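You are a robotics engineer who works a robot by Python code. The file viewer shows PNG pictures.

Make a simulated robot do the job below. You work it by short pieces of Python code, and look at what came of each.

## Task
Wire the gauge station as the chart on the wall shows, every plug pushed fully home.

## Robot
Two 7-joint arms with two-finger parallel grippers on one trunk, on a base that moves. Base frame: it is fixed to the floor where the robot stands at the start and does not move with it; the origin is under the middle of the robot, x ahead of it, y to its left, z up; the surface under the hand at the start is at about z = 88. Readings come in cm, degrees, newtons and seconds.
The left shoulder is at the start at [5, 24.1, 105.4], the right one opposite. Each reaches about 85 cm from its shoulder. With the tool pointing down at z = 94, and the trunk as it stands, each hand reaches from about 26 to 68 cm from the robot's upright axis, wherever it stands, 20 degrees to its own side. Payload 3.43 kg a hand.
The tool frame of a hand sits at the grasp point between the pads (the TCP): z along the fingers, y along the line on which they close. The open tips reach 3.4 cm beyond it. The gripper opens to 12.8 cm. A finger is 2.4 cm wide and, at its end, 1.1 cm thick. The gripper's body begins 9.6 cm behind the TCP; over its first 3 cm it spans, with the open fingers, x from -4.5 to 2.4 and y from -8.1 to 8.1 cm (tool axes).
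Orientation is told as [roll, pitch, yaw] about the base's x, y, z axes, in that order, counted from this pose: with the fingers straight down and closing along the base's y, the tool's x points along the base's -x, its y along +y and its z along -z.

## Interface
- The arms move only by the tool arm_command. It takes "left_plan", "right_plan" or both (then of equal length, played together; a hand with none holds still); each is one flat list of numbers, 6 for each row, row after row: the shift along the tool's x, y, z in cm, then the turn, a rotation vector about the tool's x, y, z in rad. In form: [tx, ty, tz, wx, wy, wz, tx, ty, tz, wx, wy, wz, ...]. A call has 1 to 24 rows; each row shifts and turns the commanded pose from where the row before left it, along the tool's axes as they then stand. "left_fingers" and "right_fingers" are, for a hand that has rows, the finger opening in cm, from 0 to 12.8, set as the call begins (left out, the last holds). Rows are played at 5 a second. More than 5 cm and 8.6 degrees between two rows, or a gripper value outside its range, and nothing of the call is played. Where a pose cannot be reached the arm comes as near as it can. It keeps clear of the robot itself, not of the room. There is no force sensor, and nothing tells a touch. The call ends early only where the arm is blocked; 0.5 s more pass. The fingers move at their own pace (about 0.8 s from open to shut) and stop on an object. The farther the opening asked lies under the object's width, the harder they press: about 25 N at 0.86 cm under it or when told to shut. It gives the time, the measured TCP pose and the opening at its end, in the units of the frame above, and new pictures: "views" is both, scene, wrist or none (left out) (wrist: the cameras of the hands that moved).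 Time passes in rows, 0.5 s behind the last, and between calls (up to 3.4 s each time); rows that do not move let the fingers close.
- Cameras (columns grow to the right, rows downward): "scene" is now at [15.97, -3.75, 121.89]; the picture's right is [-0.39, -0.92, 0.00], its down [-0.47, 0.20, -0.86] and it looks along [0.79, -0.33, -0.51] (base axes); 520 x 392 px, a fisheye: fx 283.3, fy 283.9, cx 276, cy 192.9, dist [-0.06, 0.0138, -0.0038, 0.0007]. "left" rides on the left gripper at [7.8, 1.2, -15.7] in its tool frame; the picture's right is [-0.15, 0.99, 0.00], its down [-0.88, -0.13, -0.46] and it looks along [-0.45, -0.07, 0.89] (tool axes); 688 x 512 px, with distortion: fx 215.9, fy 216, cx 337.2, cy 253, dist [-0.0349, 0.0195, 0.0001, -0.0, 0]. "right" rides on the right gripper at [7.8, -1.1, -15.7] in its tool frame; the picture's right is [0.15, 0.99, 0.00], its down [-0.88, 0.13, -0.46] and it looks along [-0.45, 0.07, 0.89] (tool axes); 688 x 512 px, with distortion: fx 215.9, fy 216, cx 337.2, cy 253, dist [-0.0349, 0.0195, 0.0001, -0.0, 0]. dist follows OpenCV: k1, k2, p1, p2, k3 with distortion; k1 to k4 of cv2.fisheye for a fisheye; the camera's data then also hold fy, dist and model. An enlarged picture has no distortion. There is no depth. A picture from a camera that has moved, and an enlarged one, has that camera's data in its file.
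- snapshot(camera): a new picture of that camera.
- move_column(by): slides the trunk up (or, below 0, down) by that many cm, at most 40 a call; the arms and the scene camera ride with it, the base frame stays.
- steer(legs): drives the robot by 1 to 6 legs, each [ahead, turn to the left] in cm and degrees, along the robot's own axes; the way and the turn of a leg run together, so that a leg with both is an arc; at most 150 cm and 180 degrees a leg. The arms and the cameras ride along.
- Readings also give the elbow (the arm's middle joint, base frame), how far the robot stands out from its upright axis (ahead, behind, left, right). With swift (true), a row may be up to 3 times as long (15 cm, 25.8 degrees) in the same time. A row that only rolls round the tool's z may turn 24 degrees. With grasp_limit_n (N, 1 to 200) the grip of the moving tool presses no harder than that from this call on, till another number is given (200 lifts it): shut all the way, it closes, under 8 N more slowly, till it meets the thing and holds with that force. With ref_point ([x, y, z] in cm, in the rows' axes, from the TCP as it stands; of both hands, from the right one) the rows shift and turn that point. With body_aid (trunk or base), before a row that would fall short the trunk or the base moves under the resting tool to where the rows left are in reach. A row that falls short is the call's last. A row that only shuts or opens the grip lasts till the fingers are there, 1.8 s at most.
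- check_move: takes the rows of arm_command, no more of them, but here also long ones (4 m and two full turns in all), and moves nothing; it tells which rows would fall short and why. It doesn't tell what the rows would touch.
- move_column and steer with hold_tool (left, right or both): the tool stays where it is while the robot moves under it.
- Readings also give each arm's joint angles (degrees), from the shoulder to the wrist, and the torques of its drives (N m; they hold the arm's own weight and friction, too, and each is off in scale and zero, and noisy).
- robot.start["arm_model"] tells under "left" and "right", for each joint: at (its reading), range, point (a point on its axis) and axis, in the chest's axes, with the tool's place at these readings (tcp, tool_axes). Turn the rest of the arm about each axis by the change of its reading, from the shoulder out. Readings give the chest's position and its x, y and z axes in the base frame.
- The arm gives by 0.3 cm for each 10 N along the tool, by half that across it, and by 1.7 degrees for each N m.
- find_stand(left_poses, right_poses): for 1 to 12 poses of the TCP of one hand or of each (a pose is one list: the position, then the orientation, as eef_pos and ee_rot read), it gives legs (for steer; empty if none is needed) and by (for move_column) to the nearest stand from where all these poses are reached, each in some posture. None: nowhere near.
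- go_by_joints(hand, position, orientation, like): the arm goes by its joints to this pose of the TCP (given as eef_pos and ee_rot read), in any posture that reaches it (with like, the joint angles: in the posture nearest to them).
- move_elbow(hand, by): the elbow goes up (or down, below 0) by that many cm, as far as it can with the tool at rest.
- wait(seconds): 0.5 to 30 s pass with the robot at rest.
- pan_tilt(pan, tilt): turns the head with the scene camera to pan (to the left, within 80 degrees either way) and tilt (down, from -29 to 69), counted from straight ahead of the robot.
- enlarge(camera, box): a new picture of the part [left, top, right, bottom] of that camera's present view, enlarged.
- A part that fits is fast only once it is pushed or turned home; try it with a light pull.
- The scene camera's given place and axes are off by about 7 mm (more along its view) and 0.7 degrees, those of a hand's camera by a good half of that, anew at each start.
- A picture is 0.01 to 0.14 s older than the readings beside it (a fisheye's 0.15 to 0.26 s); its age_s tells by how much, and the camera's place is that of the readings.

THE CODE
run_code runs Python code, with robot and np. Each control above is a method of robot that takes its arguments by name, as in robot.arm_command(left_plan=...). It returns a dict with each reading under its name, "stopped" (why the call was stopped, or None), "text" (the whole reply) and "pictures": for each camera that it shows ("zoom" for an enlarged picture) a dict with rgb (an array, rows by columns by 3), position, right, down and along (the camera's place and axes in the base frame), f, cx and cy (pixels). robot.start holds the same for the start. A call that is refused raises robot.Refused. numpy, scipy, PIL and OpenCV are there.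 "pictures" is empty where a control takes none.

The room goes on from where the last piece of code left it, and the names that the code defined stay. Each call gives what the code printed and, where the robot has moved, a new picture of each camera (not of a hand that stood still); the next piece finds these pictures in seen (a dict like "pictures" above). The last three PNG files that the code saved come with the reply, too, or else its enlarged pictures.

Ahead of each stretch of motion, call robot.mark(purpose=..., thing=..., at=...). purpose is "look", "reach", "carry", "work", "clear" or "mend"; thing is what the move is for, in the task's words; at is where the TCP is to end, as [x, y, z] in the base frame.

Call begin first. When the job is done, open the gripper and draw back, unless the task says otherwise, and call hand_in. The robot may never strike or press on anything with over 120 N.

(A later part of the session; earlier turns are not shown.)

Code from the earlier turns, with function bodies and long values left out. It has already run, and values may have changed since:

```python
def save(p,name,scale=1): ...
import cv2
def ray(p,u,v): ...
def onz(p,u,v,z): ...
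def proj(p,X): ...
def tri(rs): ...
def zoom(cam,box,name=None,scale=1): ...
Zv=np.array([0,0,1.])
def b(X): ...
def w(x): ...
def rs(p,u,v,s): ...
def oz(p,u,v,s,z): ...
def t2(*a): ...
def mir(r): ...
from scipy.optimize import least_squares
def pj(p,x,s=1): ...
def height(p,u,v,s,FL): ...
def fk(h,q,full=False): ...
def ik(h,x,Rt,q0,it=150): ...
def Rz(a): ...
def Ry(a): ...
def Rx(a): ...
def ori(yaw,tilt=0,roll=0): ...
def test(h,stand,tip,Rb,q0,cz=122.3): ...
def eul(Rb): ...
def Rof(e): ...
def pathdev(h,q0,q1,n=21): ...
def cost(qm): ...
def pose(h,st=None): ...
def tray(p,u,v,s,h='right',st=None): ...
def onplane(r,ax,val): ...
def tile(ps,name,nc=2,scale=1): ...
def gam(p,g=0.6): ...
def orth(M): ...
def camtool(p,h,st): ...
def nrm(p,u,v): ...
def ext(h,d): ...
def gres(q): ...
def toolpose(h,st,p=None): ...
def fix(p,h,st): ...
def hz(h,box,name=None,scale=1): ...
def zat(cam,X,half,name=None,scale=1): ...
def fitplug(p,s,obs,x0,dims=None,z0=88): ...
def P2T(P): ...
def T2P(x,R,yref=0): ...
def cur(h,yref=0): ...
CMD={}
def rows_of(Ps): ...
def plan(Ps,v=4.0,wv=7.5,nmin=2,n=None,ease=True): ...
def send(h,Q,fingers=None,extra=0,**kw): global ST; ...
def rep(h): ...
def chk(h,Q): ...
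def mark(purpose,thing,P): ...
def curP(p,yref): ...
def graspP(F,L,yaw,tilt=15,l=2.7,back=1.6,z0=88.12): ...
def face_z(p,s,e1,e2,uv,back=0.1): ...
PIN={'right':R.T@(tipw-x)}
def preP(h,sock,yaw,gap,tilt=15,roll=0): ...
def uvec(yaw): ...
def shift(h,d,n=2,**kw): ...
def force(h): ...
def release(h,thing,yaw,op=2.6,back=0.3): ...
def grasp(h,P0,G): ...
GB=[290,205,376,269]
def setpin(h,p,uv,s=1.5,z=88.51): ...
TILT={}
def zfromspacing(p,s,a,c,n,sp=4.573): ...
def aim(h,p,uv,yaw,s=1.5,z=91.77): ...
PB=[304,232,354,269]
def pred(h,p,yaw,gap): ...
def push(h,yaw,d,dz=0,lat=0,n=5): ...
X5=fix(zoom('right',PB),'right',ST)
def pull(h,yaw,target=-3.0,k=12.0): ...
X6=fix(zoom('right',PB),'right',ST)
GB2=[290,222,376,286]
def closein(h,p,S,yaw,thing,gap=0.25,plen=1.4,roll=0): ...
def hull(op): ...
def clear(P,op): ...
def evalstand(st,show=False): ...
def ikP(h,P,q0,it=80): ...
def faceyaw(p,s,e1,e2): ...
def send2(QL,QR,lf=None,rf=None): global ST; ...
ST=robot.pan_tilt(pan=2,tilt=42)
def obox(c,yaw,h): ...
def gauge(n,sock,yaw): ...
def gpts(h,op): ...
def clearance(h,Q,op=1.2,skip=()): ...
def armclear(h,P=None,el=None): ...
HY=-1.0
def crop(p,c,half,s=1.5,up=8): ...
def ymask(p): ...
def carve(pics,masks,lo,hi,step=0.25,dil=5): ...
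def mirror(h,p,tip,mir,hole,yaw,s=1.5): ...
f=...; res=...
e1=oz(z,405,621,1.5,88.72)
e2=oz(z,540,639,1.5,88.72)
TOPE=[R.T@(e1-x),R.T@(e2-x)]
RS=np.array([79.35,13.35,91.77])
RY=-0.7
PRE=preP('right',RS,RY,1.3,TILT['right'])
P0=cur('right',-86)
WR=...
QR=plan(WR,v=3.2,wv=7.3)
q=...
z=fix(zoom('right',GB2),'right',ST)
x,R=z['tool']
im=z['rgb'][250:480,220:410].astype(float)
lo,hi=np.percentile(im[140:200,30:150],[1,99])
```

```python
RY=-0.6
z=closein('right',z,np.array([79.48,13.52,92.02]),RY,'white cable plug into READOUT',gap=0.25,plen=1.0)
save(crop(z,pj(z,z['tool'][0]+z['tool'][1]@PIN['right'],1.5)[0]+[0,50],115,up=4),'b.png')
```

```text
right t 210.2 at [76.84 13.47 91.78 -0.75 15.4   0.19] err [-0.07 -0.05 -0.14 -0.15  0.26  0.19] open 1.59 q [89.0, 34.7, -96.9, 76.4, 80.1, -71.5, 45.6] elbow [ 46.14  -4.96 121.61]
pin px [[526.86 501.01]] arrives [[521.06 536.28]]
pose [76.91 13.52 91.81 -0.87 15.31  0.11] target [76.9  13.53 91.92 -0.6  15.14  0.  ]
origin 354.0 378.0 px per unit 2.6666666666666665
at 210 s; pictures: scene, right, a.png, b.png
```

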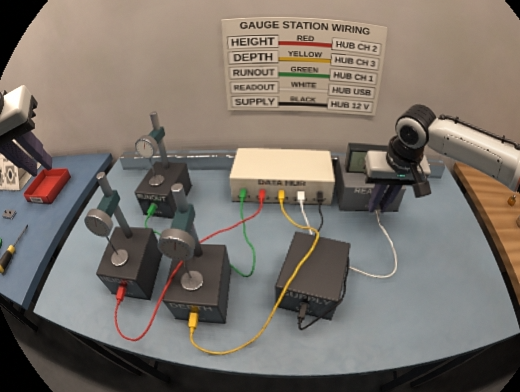

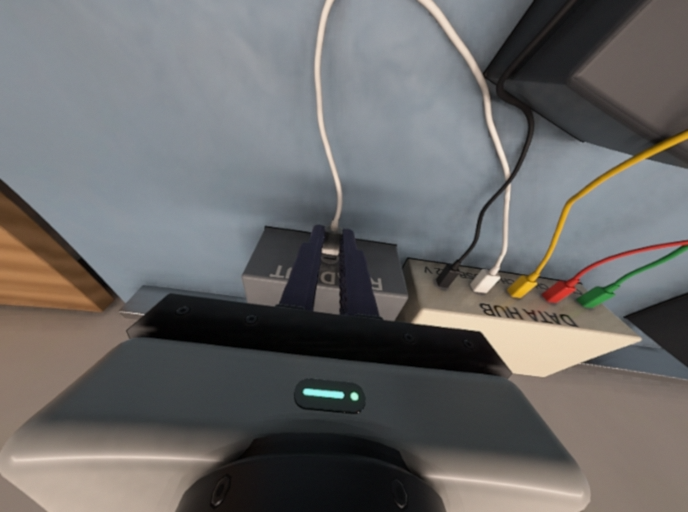

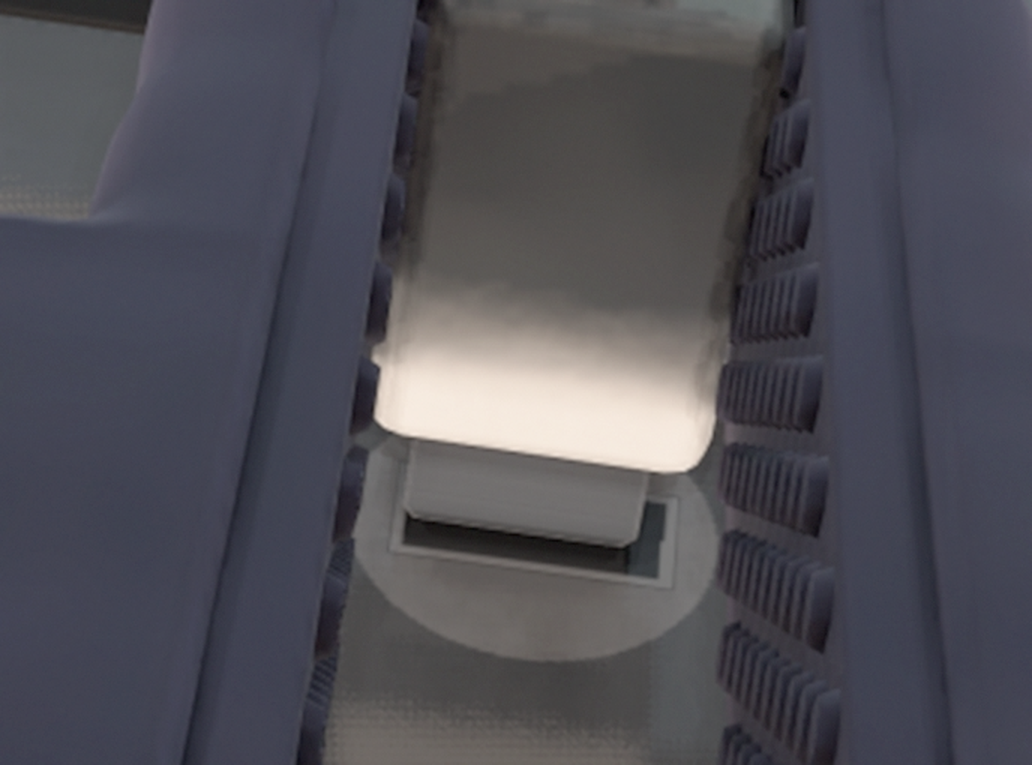

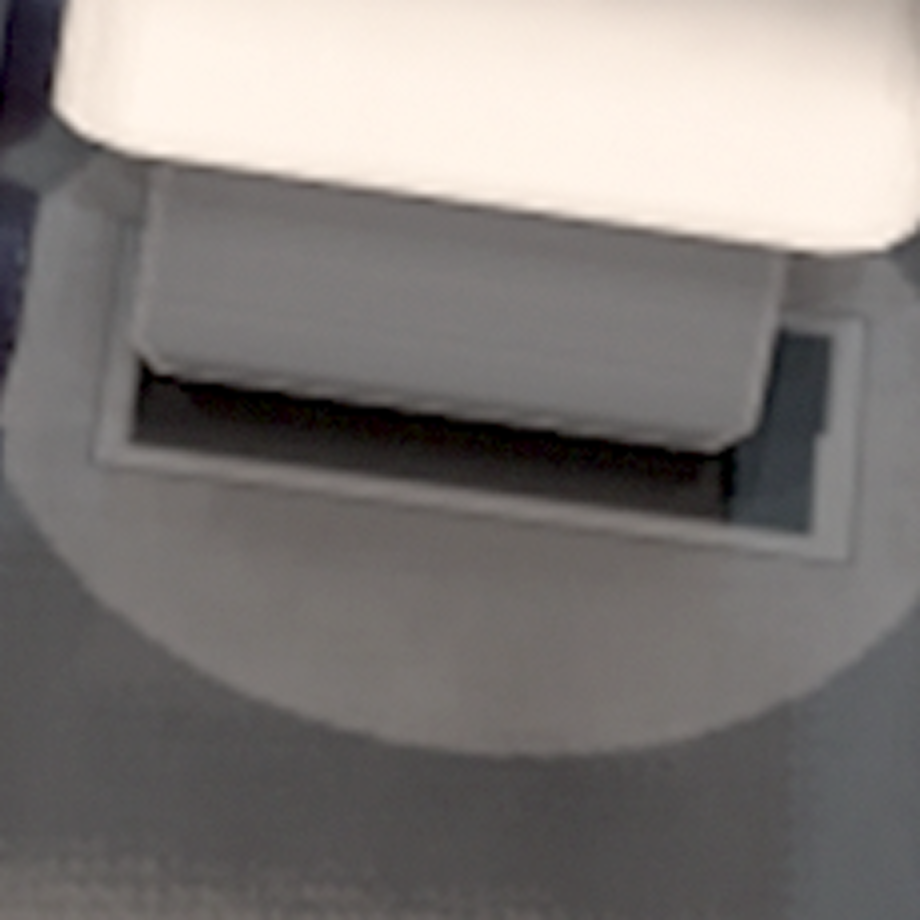

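```python
ims=[]
for i in range(3):
    p=fix(zoom('right',[316,250,346,272]),'right',ST); ims.append(p['rgb'].astype(float))
im=np.mean(ims,0); im=cv2.GaussianBlur(im,(0,0),2)
g=im.mean(2); lo,hi=np.percentile(g[230:,150:520],[2,98]); save(np.repeat((np.clip((g-lo)/(hi-lo),0,1)*255).astype(np.uint8)[...,None],3,2),'b.png',1.5)
x,R=p['tool']; e=(TOPE[0]+TOPE[1])/2; t=x+R@e; print('top edge px',pj(p,t,1.5))
for gg in (0.1,0.15,0.2,0.25,0.3,0.4):
    u=uvec(RY); print(gg,'contact',pj(p,t+gg*u,1.5),'mirror top',pj(p,t+2*gg*u,1.5),'mirror low',pj(p,t+2*gg*u-0.44*Zv,1.5),'mirror root',pj(p,t+(2*gg+.97)*u,1.5),'mirror body top',pj(p,t+(2*gg+.97)*u+0.28*Zv,1.5))
```

```text
top edge px [[479.42 308.14]]
0.1 contact [[476.86 323.69]] mirror top [[474.31 339.15]] mirror low [[481.07 273.94]] mirror root [[450.33 484.47]] mirror body top [[445.83 527.06]]
0.15 contact [[475.58 331.43]] mirror top [[471.77 354.52]] mirror low [[478.55 289.29]] mirror root [[447.93 498.98]] mirror body top [[443.43 541.59]]
0.2 contact [[474.31 339.15]] mirror top [[469.25 369.8 ]] mirror low [[476.05 304.54]] mirror root [[445.55 513.42]] mirror body top [[441.04 556.03]]
0.25 contact [[473.04 346.85]] mirror top [[466.74 384.98]] mirror low [[473.56 319.7 ]] mirror root [[443.18 527.77]] mirror body top [[438.66 570.38]]
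0.3 contact [[471.77 354.52]] mirror top [[464.25 400.08]] mirror low [[471.08 334.77]] mirror root [[440.83 542.04]] mirror body top [[436.3  584.66]]
0.4 contact [[469.25 369.8 ]] mirror top [[459.31 430.01]] mirror low [[466.17 364.66]] mirror root [[436.16 570.33]] mirror body top [[431.61 612.96]]
at 210 s; pictures: b.png
```

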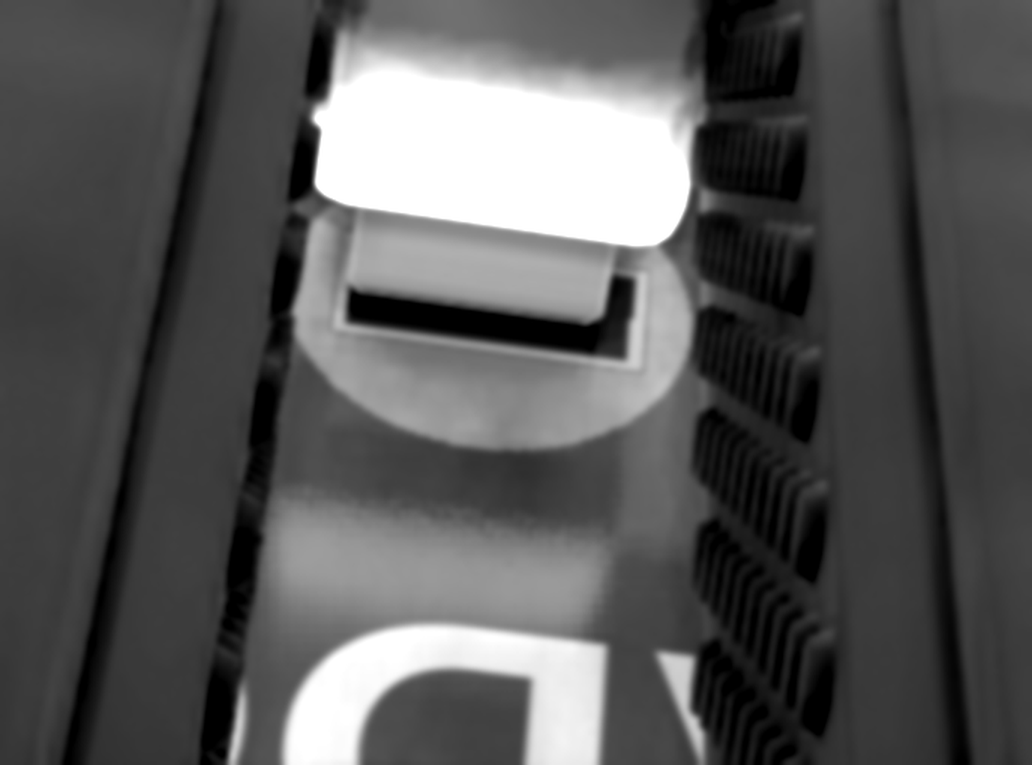

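```python
P=CMD['right'].copy(); u=uvec(RY); v=np.array([-u[1],u[0],0])
Q=[P]+[P+np.r_[u*d+v*l,0,0,0] for d,l in [(0.04,0.07),(0.2,0.07),(0.6,0.07),(1.1,0.07),(1.6,0.07),(2.05,0.07)]]
send('right',np.array(Q)); print(force('right'))
z=fix(zoom('right',PB),'right',ST); save(gam(z,.7),'a.png',1.5)
```

```text
right t 211.8 at [77.81 13.55 91.78 -0.62 13.4  -0.1 ] err [-1.15 -0.03 -0.14 -0.02 -1.74 -0.1 ] open 1.58 q [88.5, 31.2, -95.9, 69.3, 82.3, -73.2, 41.1] elbow [ 47.2   -3.31 121.28]
[15.82  0.6   3.78]
at 212 s; pictures: scene, right, a.png
```

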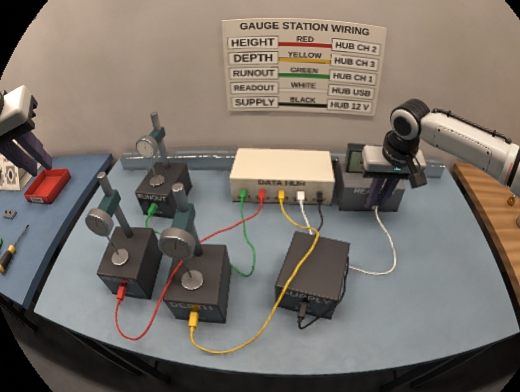

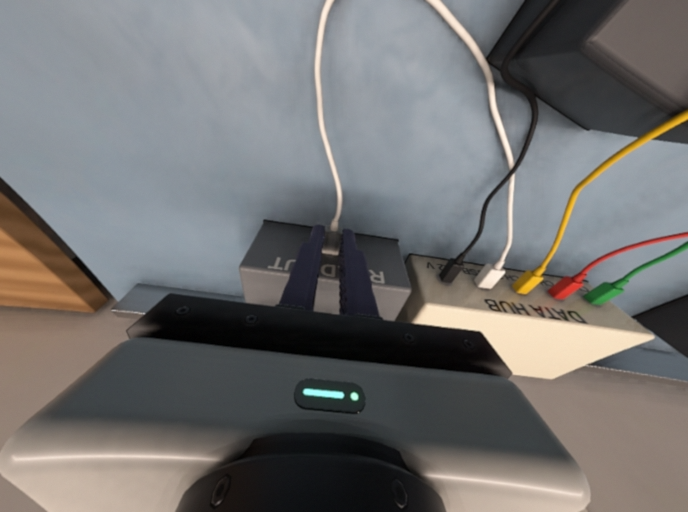

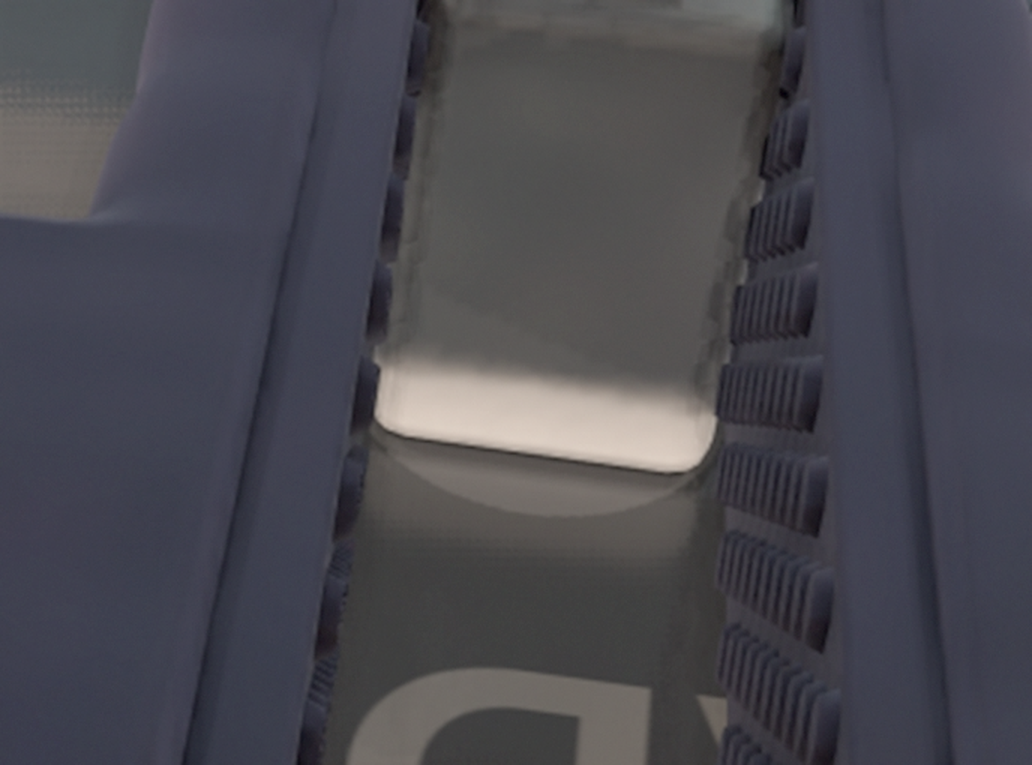

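```python
pull('right',RY,target=-3.0,k=13.8)
z=fix(zoom('right',PB),'right',ST); save(gam(z,.7),'a.png',1.5)
```

```text
right t 212.5 at [77.82 13.52 91.75 -0.7  15.3  -0.  ] err [ 0.23 -0.07 -0.17 -0.1   0.16 -0.  ] open 1.58 q [88.5, 33.3, -96.0, 73.4, 80.1, -71.7, 43.8] elbow [ 46.75  -4.25 121.53]
force [-1.29  0.19 -0.36]
at 213 s; pictures: scene, a.png
```

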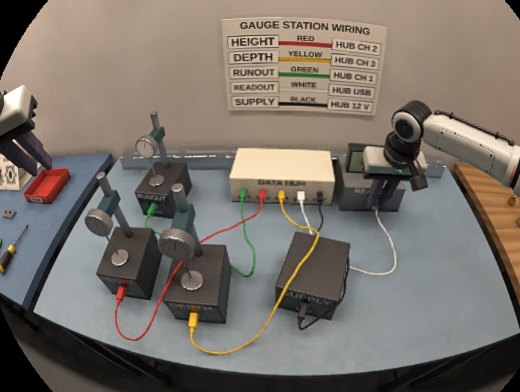

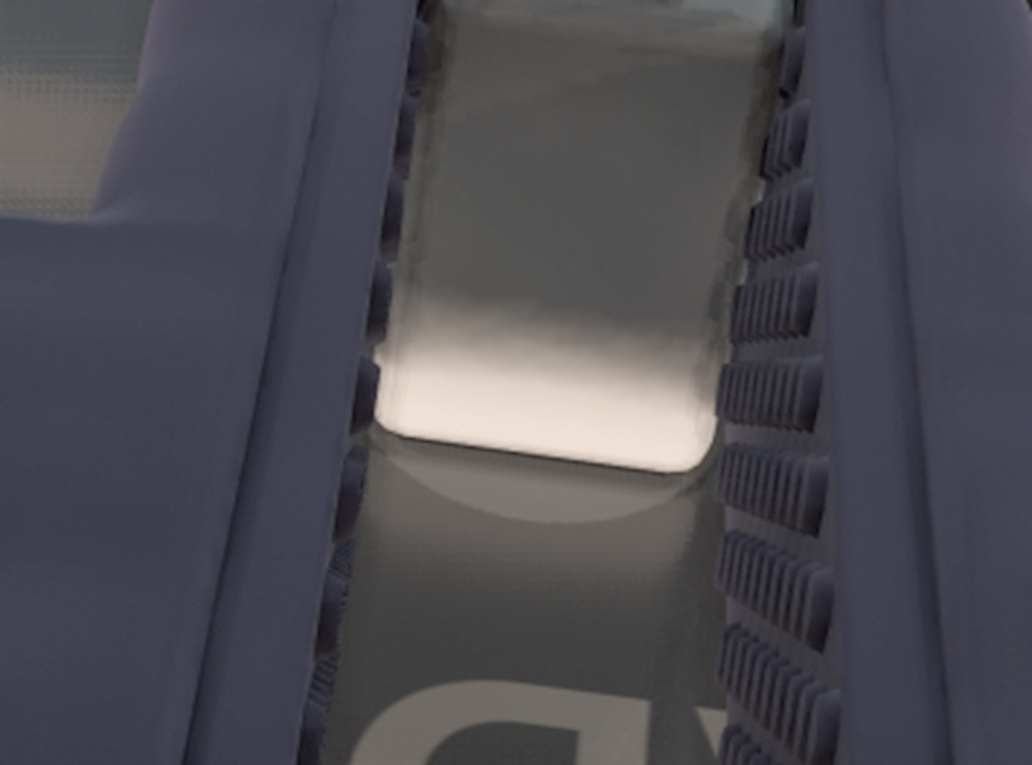

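```python
release('right','white cable plug',RY,3.6,0.3)
z1=fix(zoom('right',[425,240,545,330]),'right',ST); save(gam(z1,.8),'a.png',1.5)
z2=fix(zoom('right',[510,250,640,345]),'right',ST); save(gam(z2,.8),'b.png',1.5)
z3=fix(zoom('right',GB2),'right',ST); save(gam(z3,.7),'c.png',1.5)
```

```text
right t 213.3 at [77.99 13.59 91.76 -0.6  14.8   0.  ] err [ 0.1   0.   -0.16  0.   -0.34  0.  ] open 3.61 q [88.3, 32.7, -95.9, 72.1, 80.7, -72.0, 42.9] elbow [ 47.02  -4.15 121.12]
at 213 s; pictures: scene, right, a.png, b.png, c.png
```

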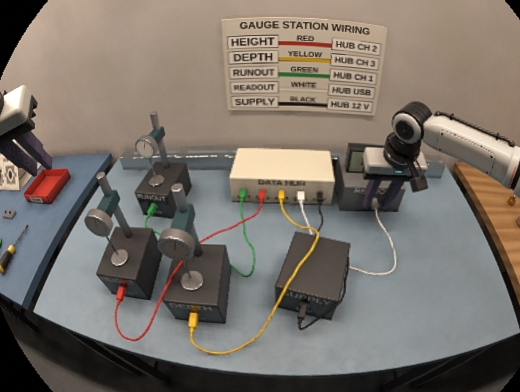

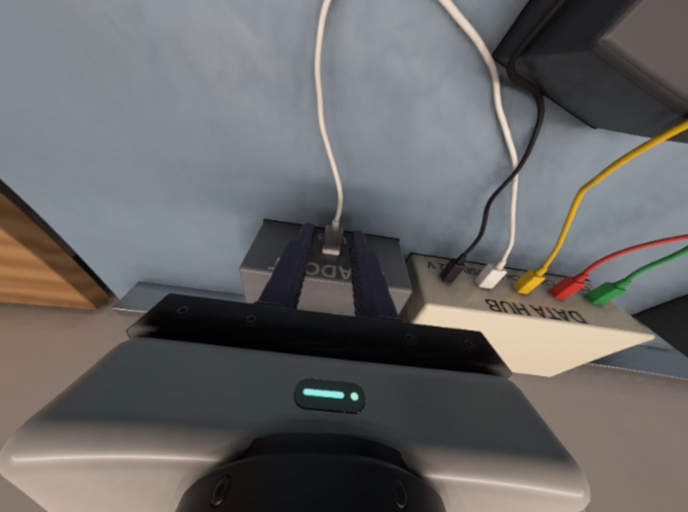

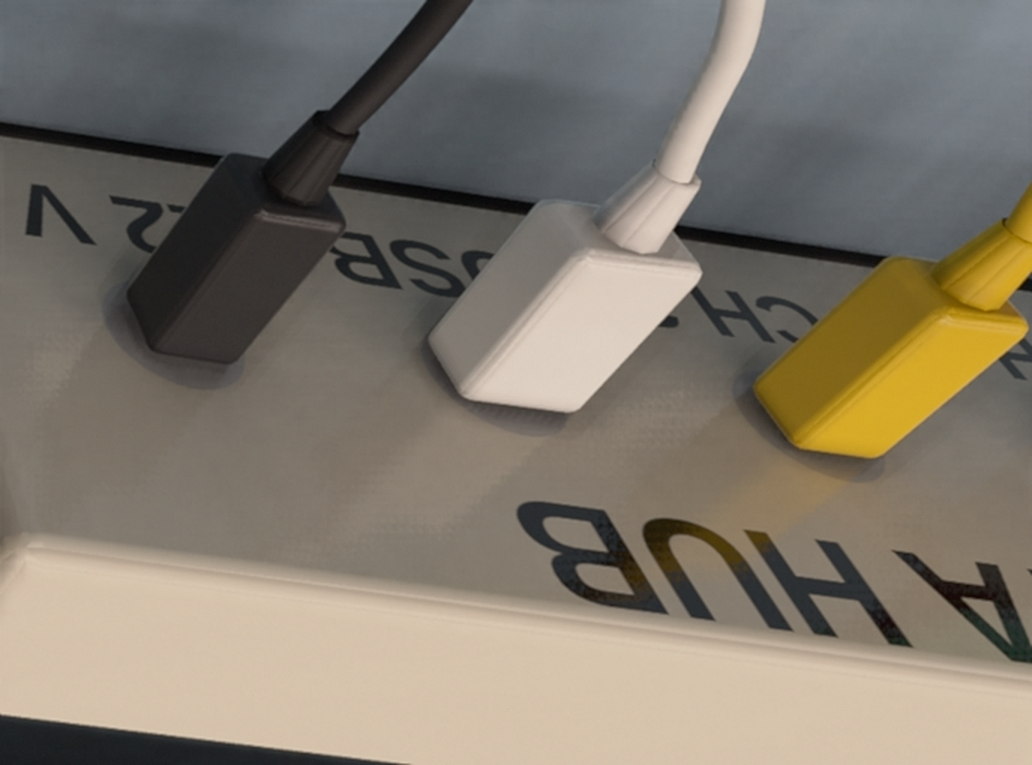

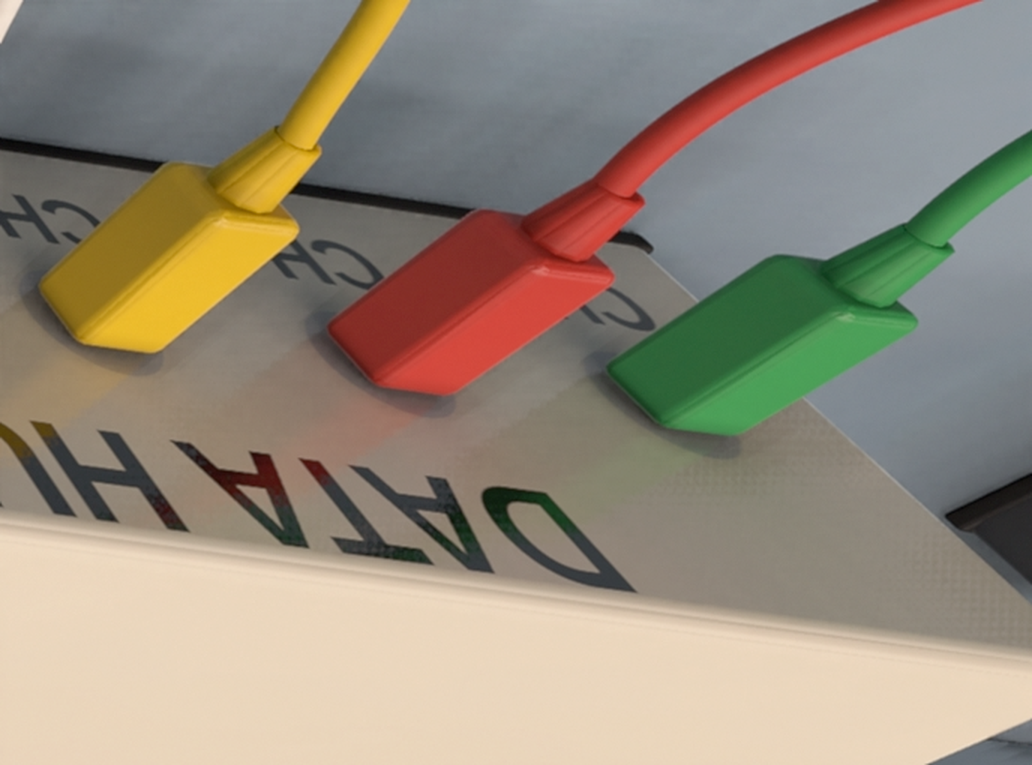

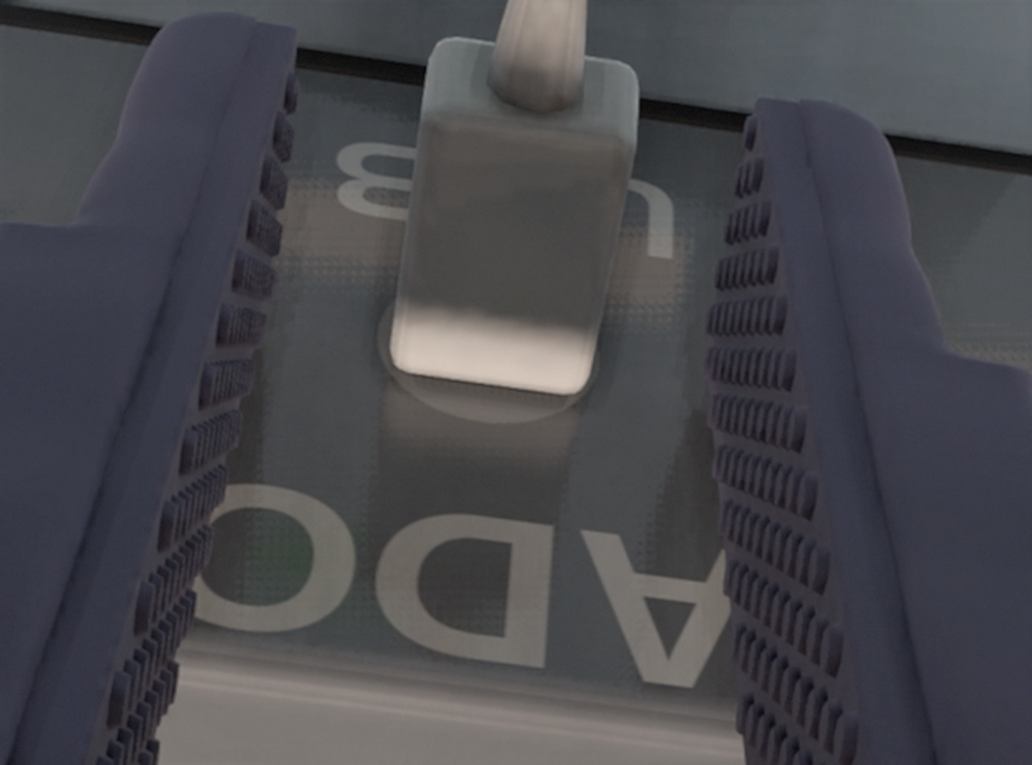

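```python
a=oz(z1,0,121,1.5,88); c=oz(z2,640,233,1.5,88); t=(c-a)/np.linalg.norm(c-a); nn=np.array([t[1],-t[0],0])
for n,p,e1,e2,hh in [('black',z1,(150,350),(234,365),.55),('white',z1,(463,399),(574,413),.5),('yellow',z1,(797,448),(880,459),.5),('yellow',z2,(80,344),(158,354),.5),('red',z2,(380,388),(450,396),.5),('green',z2,(665,429),(738,437),.5)]:
    m=(oz(p,*e1,1.5,91.77+hh)+oz(p,*e2,1.5,91.77+hh))/2; print(n,m,'front edge behind foot line by %.2f'%((m-a)@nn))
P0=CMD['right'].copy()
WR=[P0,P0+np.r_[-0.6,0,4.5,0,0,0],[72,11,105,-6,20,0],[61,3,114,-22,29,0]]
QR=plan(WR,v=4,wv=7); chk('right',QR); clearance('right',QR[1:],3.6)
q=np.array(ST['right_joint angles'])
for P in list(QR[::3])+[QR[-1]]:
    q,e,mg,el=ikP('right',P,q); print(np.round(P),np.round(q),round(e,3),round(mg,1),np.round(el))
```

```text
black [81.54 26.89 92.32] front edge behind foot line by -0.00
white [81.72 31.52 92.27] front edge behind foot line by 0.08
yellow [81.85 36.15 92.27] front edge behind foot line by 0.12
yellow [81.86 36.15 92.27] front edge behind foot line by 0.12
red [81.97 40.8  92.27] front edge behind foot line by 0.14
green [82.07 45.4  92.27] front edge behind foot line by 0.14
10 rows: every row is in reach
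  clear ro (0.6, [78.0, 14.0, 94.0, -1.0, 15.0, 0.0])
[78. 14. 92. -1. 15.  0.] [ 85.  33. -90.  72.  77. -75.  43.] 0.0 40.1 [ 47.  -4. 120.]
[ 76.  13. 100.  -2.  16.   0.] [ 95.  38. -91.  82.  82. -82.  48.] 0.0 33.4 [ 45.  -7. 125.]
[ 69.   9. 108.  -9.  22.   0.] [109.  50. -95. 103.  84. -86.  63.] 0.0 28.8 [ 40. -12. 129.]
[ 62.   4. 113. -20.  28.   0.] [124.  63. -99. 120.  86. -94.  75.] 0.0 20.9 [ 33. -16. 131.]
[ 61.   3. 114. -22.  29.   0.] [ 126.   64. -100.  122.   87.  -95.   77.] 0.0 19.6 [ 32. -16. 131.]
at 213 s; pictures: scene
```

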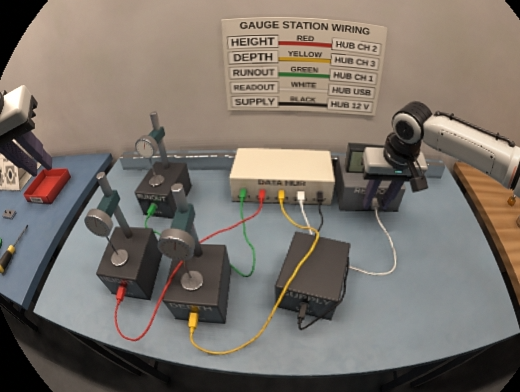

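```python
zb=fix(zoom('right',[430,252,480,289]),'right',ST); save(gam(zb,.55),'a.png',1.5)
zyy=fix(zoom('right',[502,264,552,301]),'right',ST); save(gam(zyy,.7),'b.png',1.5)
zs=zoom('scene',[288,178,334,224]); save(gam(zs,.7),'c.png',1.8)
```

```text
at 213 s; pictures: a.png, b.png, c.png
```

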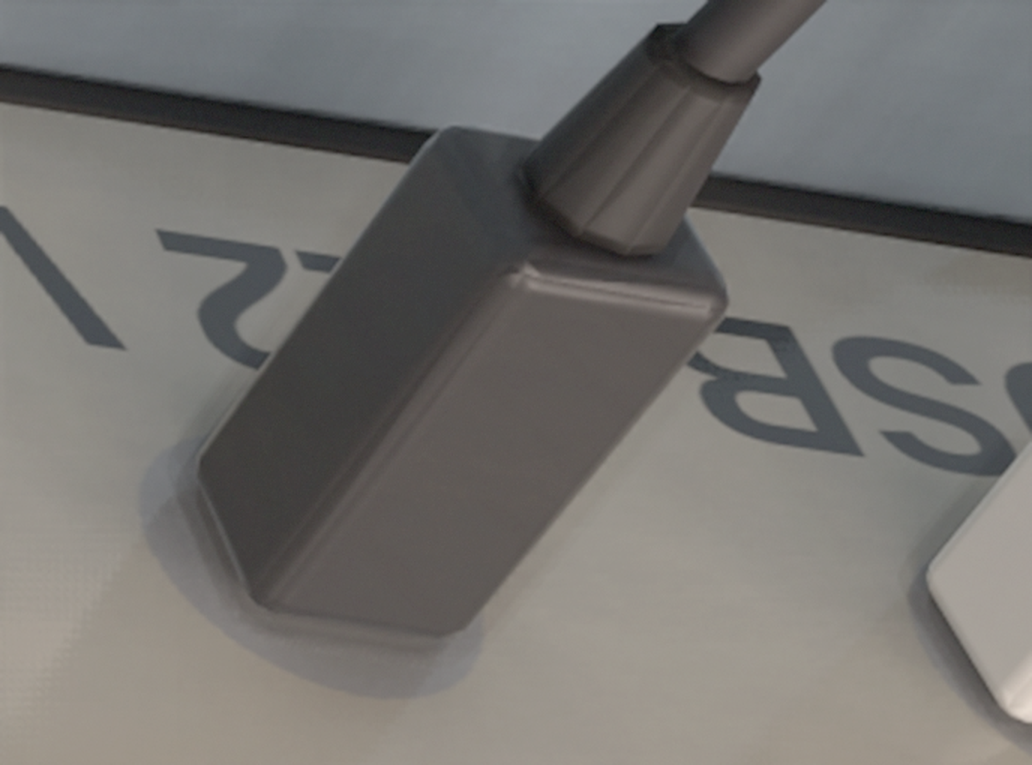

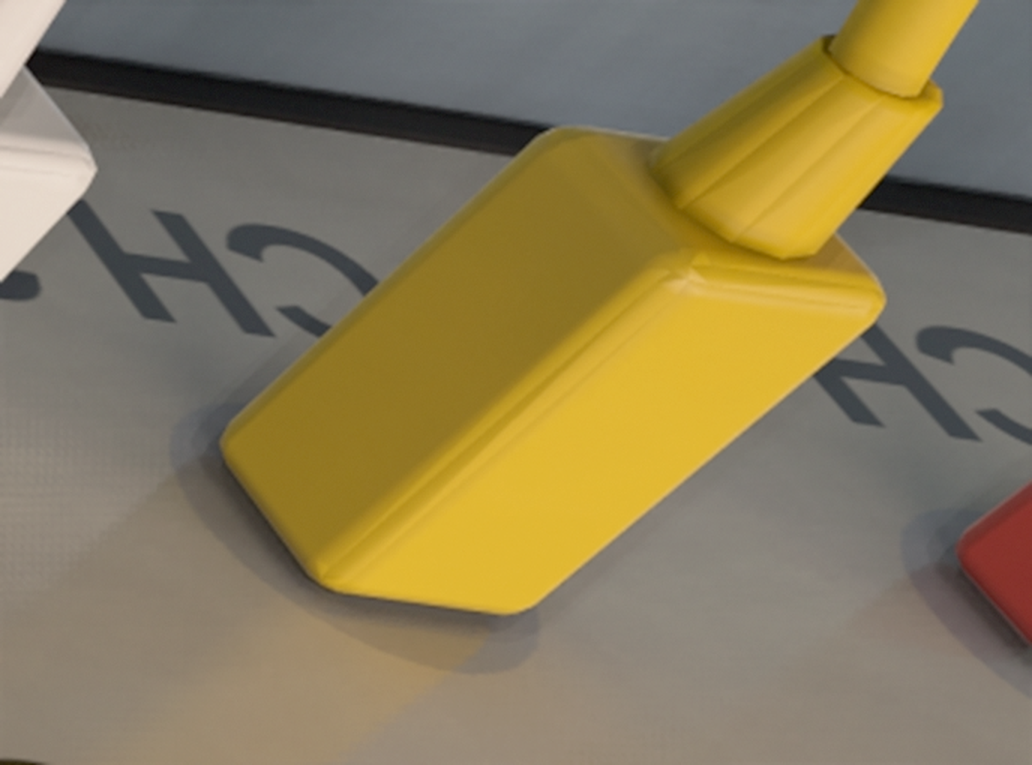

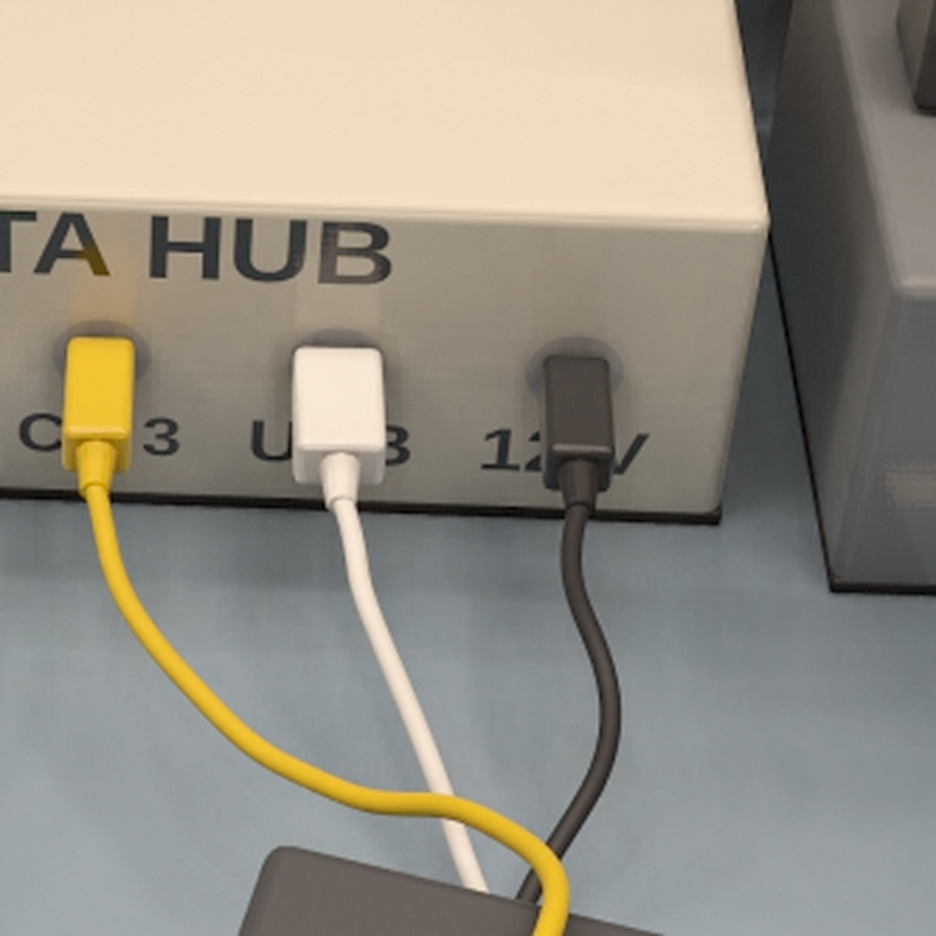

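```python
def gapfit(p,s,ring,cor,c0,yaw,w0,h0):
    u=uvec(yaw); v=np.array([-u[1],u[0],0]); ring=np.array(ring,float)
    def rres(q):
        c=np.array([q[0],q[1],91.77]); out=[]
        for uv in ring:
            o,d=rs(p,*uv,s); o=b(o); d=b(d); X=o+d*((c-o)@u)/(d@u); out.append(np.linalg.norm(X-c)-q[2])
        return out
    r=least_squares(rres,[c0[0],c0[1],.9]); c=np.array([r.x[0],r.x[1],91.77]); print(' ring',r.x,np.abs(r.fun).max())
    def pres(q):
        g,l,wd,h,ro=q; v2=v*np.cos(ro)+Zv*np.sin(ro); z2=-v*np.sin(ro)+Zv*np.cos(ro)
        X=np.array([c-u*(g+(0 if k[0]>0 else l))+v2*k[1]*wd/2+z2*k[2]*h/2 for k in cor])
        return (pj(p,X,s)-np.array([k[3] for k in cor])).ravel()
    r=least_squares(pres,[0,2.6,w0,h0,0]); print(' gap,len,w,h,roll',r.x,np.abs(r.fun).max())
print('black');gapfit(zb,1.5,[(139,505),(150,468),(175,447),(165,565),(220,630),(300,679),(385,699),(440,692),(475,665),(483,635)],[(1,-1,-1,(196,470)),(1,-1,1,(255,603)),(1,1,1,(455,637)),(-1,1,1,(730,303)),(-1,-1,1,(520,272)),(-1,-1,-1,(443,123))],(81.7,26.9),HY,1.1,1.1)
print('yellow');gapfit(zyy,1.5,[(171,445),(185,415),(215,402),(200,510),(270,585),(350,637),(440,670),(480,674),(525,660),(539,630)],[(1,-1,-1,(218,445)),(1,-1,1,(322,590)),(1,1,1,(520,616)),(-1,1,1,(890,298)),(-1,-1,1,(687,275)),(-1,-1,-1,(553,123))],(81.8,36.1),HY,1.2,1.0)
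def ccrop(p,box,name,up=3):
    im=p['rgb'][int(box[1]/1.5):int(box[3]/1.5),int(box[0]/1.5):int(box[2]/1.5)].astype(float); lo,hi=np.percentile(im,[1,99])
    save(cv2.resize((np.clip((im-lo)/(hi-lo),0,1)**.8*255).astype(np.uint8),None,fx=up,fy=up,interpolation=cv2.INTER_CUBIC),name)
ccrop(zb,[60,400,520,760],'a.png')
```

```text
black
 ring [81.71 26.91  0.95] 0.027543223688732854
 gap,len,w,h,roll [ 0.13  2.68  1.11  1.08 -0.01] 7.93516710480219
yellow
 ring [81.87 36.05  0.95] 0.028391705095829778
 gap,len,w,h,roll [ 0.07  2.64  1.18  1.04 -0.01] 6.014733380011762
at 213 s; pictures: a.png
```

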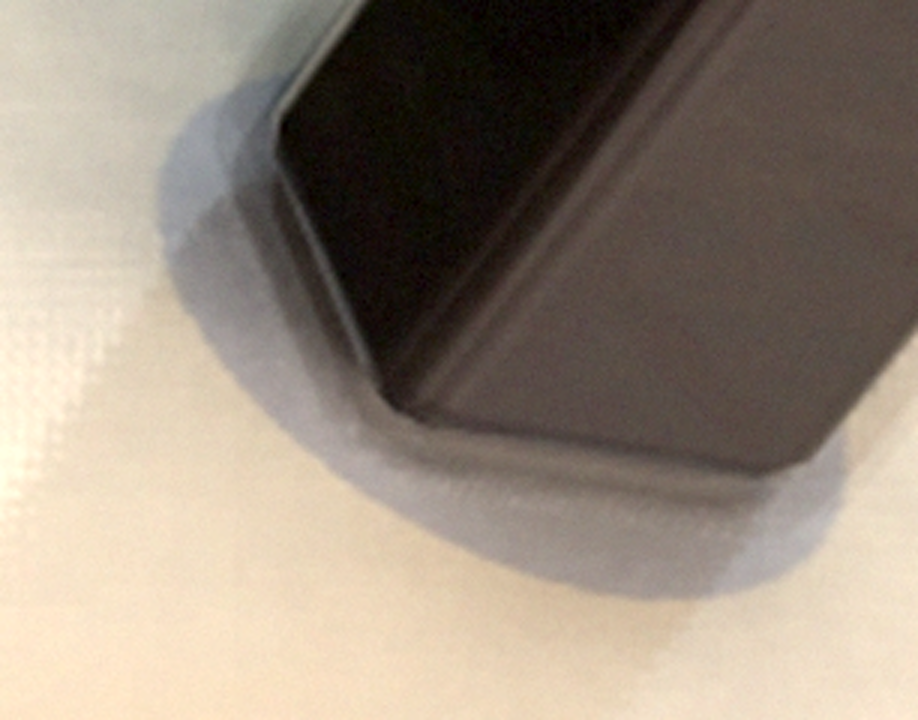

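```python
Xb=np.array([80.5,26.9,91.8])
for n,v in list(globals().items()):
    if isinstance(v,dict) and 'rgb' in v and 'position' in v:
        try:
            uv=pj(v,Xb)[0]; H,W=v['rgb'].shape[:2]; d=np.linalg.norm(b(np.array(v['position']))-Xb); fw_=(w(Xb)-np.array(v['position']))@np.array(v['along'])
            if 0<uv[0]<W and 0<uv[1]<H and fw_>0: print(n,np.round(uv),'px/cm %.0f'%(v['f']/d),b(np.array(v['position'])))
        except Exception as e: print(n,e)
ccrop(zyy,[130,380,590,740],'b.png')
```

```text
S0 [322. 159.] px/cm 4 [ 13.54   9.26 121.89]
L0 [133. 396.] px/cm 3 [  4.37  30.88 123.08]
R0 [372. 423.] px/cm 3 [ 54.18 -27.16 118.66]
S1 [317. 212.] px/cm 3 [ 13.55   9.27 138.82]
L1 [178. 341.] px/cm 2 [  4.44  30.95 140.01]
R1 [364. 360.] px/cm 3 [ 54.2  -27.24 135.68]
Z1d [234. 260.] px/cm 10 [ 13.55   9.27 138.82]
Z1e [395. 276.] px/cm 5 [  4.44  30.95 140.01]
Zr3 [470.  94.] px/cm 2 [ 13.55   9.27 138.82]
S2 [317. 212.] px/cm 3 [ 13.54   9.26 138.68]
A_hub [383. 282.] px/cm 19 [ 13.54   9.26 138.68]
S3 [202. 241.] px/cm 4 [ 31.25  21.63 137.96]
L3 [134. 275.] px/cm 3 [ 21.83  49.78 140.08]
U1 [424. 215.] px/cm 29 [ 31.25  21.63 137.96]
U6 [ 96. 235.] px/cm 14 [ 21.73  49.85 139.74]
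V3s [423. 211.] px/cm 29 [ 31.25  21.63 137.76]
V3l [139. 174.] px/cm 27 [ 21.73  49.85 139.76]
V3w [ 86. 223.] px/cm 30 [ 64.39  31.97 108.22]
V5 [ 96. 179.] px/cm 31 [ 66.24  31.6  108.46]
V5s [423. 211.] px/cm 29 [ 31.11  21.61 137.78]
V6s [423. 211.] px/cm 29 [ 31.03  21.62 137.79]
V7s [431. 211.] px/cm 29 [ 31.39  21.64 137.74]
W1f [284. 241.] px/cm 10 [ 66.38  31.59 108.09]
X1s [423. 214.] px/cm 29 [ 31.25  21.63 137.9 ]
X3 [300. 454.] px/cm 74 [ 64.2   27.02 108.2 ]
X3w [237. 237.] px/cm 30 [ 64.2   27.02 108.2 ]
X4 [356. 301.] px/cm 132 [ 65.16  27.08 108.2 ]
X5 [385. 169.] px/cm 138 [ 66.91  26.97 108.48]
X5s [329. 225.] px/cm 29 [ 30.99  21.59 138.2 ]
X6 [365. 180.] px/cm 138 [ 66.33  27.13 108.03]
X6s [337. 225.] px/cm 29 [ 31.34  21.61 138.16]
Y3s [336. 227.] px/cm 29 [ 31.25  21.64 137.97]
S5 [202. 242.] px/cm 4 [ 31.25  21.64 138.24]
L5 [132. 276.] px/cm 3 [ 21.77  49.78 139.8 ]
Z5w [ 30. 234.] px/cm 28 [ 64.01  35.48 108.48]
R1s [486. 190.] px/cm 19 [ 31.24  21.63 138.28]
S6 [320. 194.] px/cm 4 [ 30.25  35.2  136.88]
zs [322. 216.] px/cm 28 [ 30.25  35.21 137.08]
ps [335.  22.] px/cm 10 [ 30.27  35.18 136.9 ]
pr [211. 351.] px/cm 8 [ 31.85  48.59 129.54]
z1 [145. 183.] px/cm 45 [ 65.1   13.08 108.38]
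zb [278. 281.] px/cm 110 [ 65.1   13.08 108.38]
at 213 s; pictures: b.png
```

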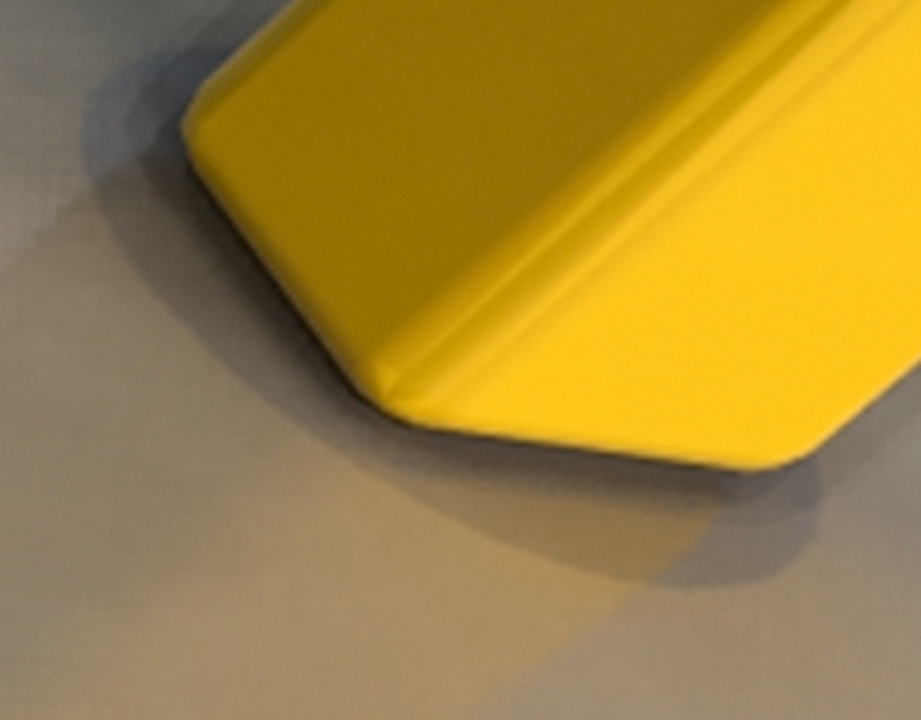

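```python
save(gam(X5,.6),'a.png',1.5); save(gam(X6,.6),'b.png',1.5); print(X5['f'],X5['rgb'].shape,'tool' in X5)
```

```text
2964.1 (510, 688, 3) True
at 213 s; pictures: a.png, b.png
```

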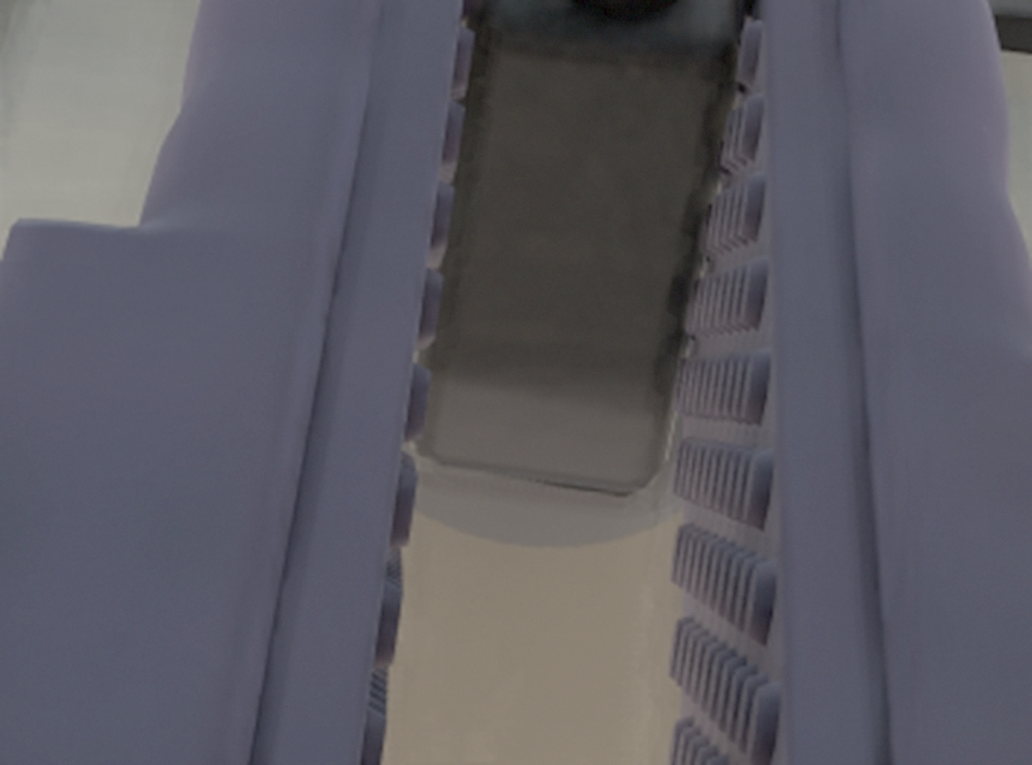

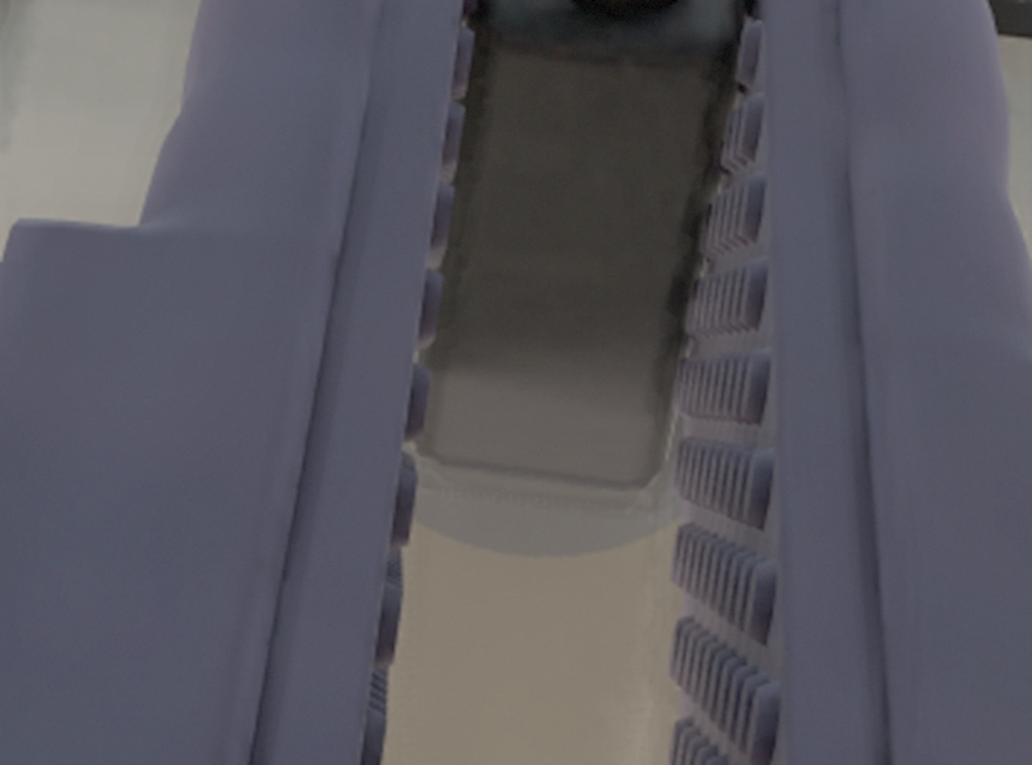

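```python
def rim(p,ring,edge,s=1.5,Ff=81.71):
    u=uvec(HY); c=np.array([Ff,26.9,91.77])
    def onface(uv):
        o,d=rs(p,*uv,s); o=b(o); d=b(d); return o+d*((c-o)@u)/(d@u),d
    zr=max(onface(uv)[0][2] for uv in ring); ze=np.mean([onface(uv)[0][2] for uv in edge]); d=onface(edge[0])[1]
    print('ring top %.2f edge %.2f rim %.3f  tan elev %.2f'%(zr,ze,zr-ze,-d[2]/(d@u)))
print('black pushed hard'); rim(X5,[(540,547),(555,548),(520,546)],[(480,472),(600,489)])
print('black light pull'); rim(X6,[(540,556),(555,557),(520,555)],[(480,472),(600,489)])
print('black now'); rim(zb,[(350,696),(370,699),(385,699),(330,690)],[(290,615),(430,635)])
print('yellow now'); rim(zyy,[(440,670),(480,674),(460,673),(420,665)],[(360,597),(490,613)],Ff=81.71)
```

```text
black pushed hard
ring top 92.61 edge 92.11 rim 0.491  tan elev 1.11
black light pull
ring top 92.54 edge 92.00 rim 0.540  tan elev 1.04
black now
ring top 92.73 edge 92.18 rim 0.544  tan elev 0.99
yellow now
ring top 92.73 edge 92.25 rim 0.483  tan elev 0.99
at 213 s; pictures: none, as the robot has not moved
```

```python
mark('clear','hands clear of the gauge station',QR[-1])
QL=np.array([CMD['left']]*len(QR))
send2(QL,QR,6.0,6.0)
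t1=zoom('scene',[85,255,215,365]); t2=zoom('scene',[225,160,405,240]); t3=zoom('scene',[215,10,390,125])
save(gam(t1,.75),'a.png',1.6); save(gam(t2,.8),'b.png',2); save(t3,'c.png',1.3)
```

```text
left t 215.7 at [ 58.01  77.1  117.19  26.84  31.9   -0.42] err [ 0.01  0.1  -0.31 -0.16 -0.1  -0.42] open 5.98 q [139.1, 78.3, -106.2, 120.0, 85.0, -99.2, 63.0] elbow [ 24.6   88.86 127.96]
right t 215.7 at [ 60.92   2.71 113.84 -22.05  29.    -0.09] err [-0.08 -0.29 -0.16 -0.05  0.   -0.09] open 5.98 q [115.0, 65.1, -87.1, 121.8, 83.8, -100.4, 76.2] elbow [ 33.53 -16.07 128.71]
at 216 s; pictures: scene, right, left, a.png, b.png, c.png
```

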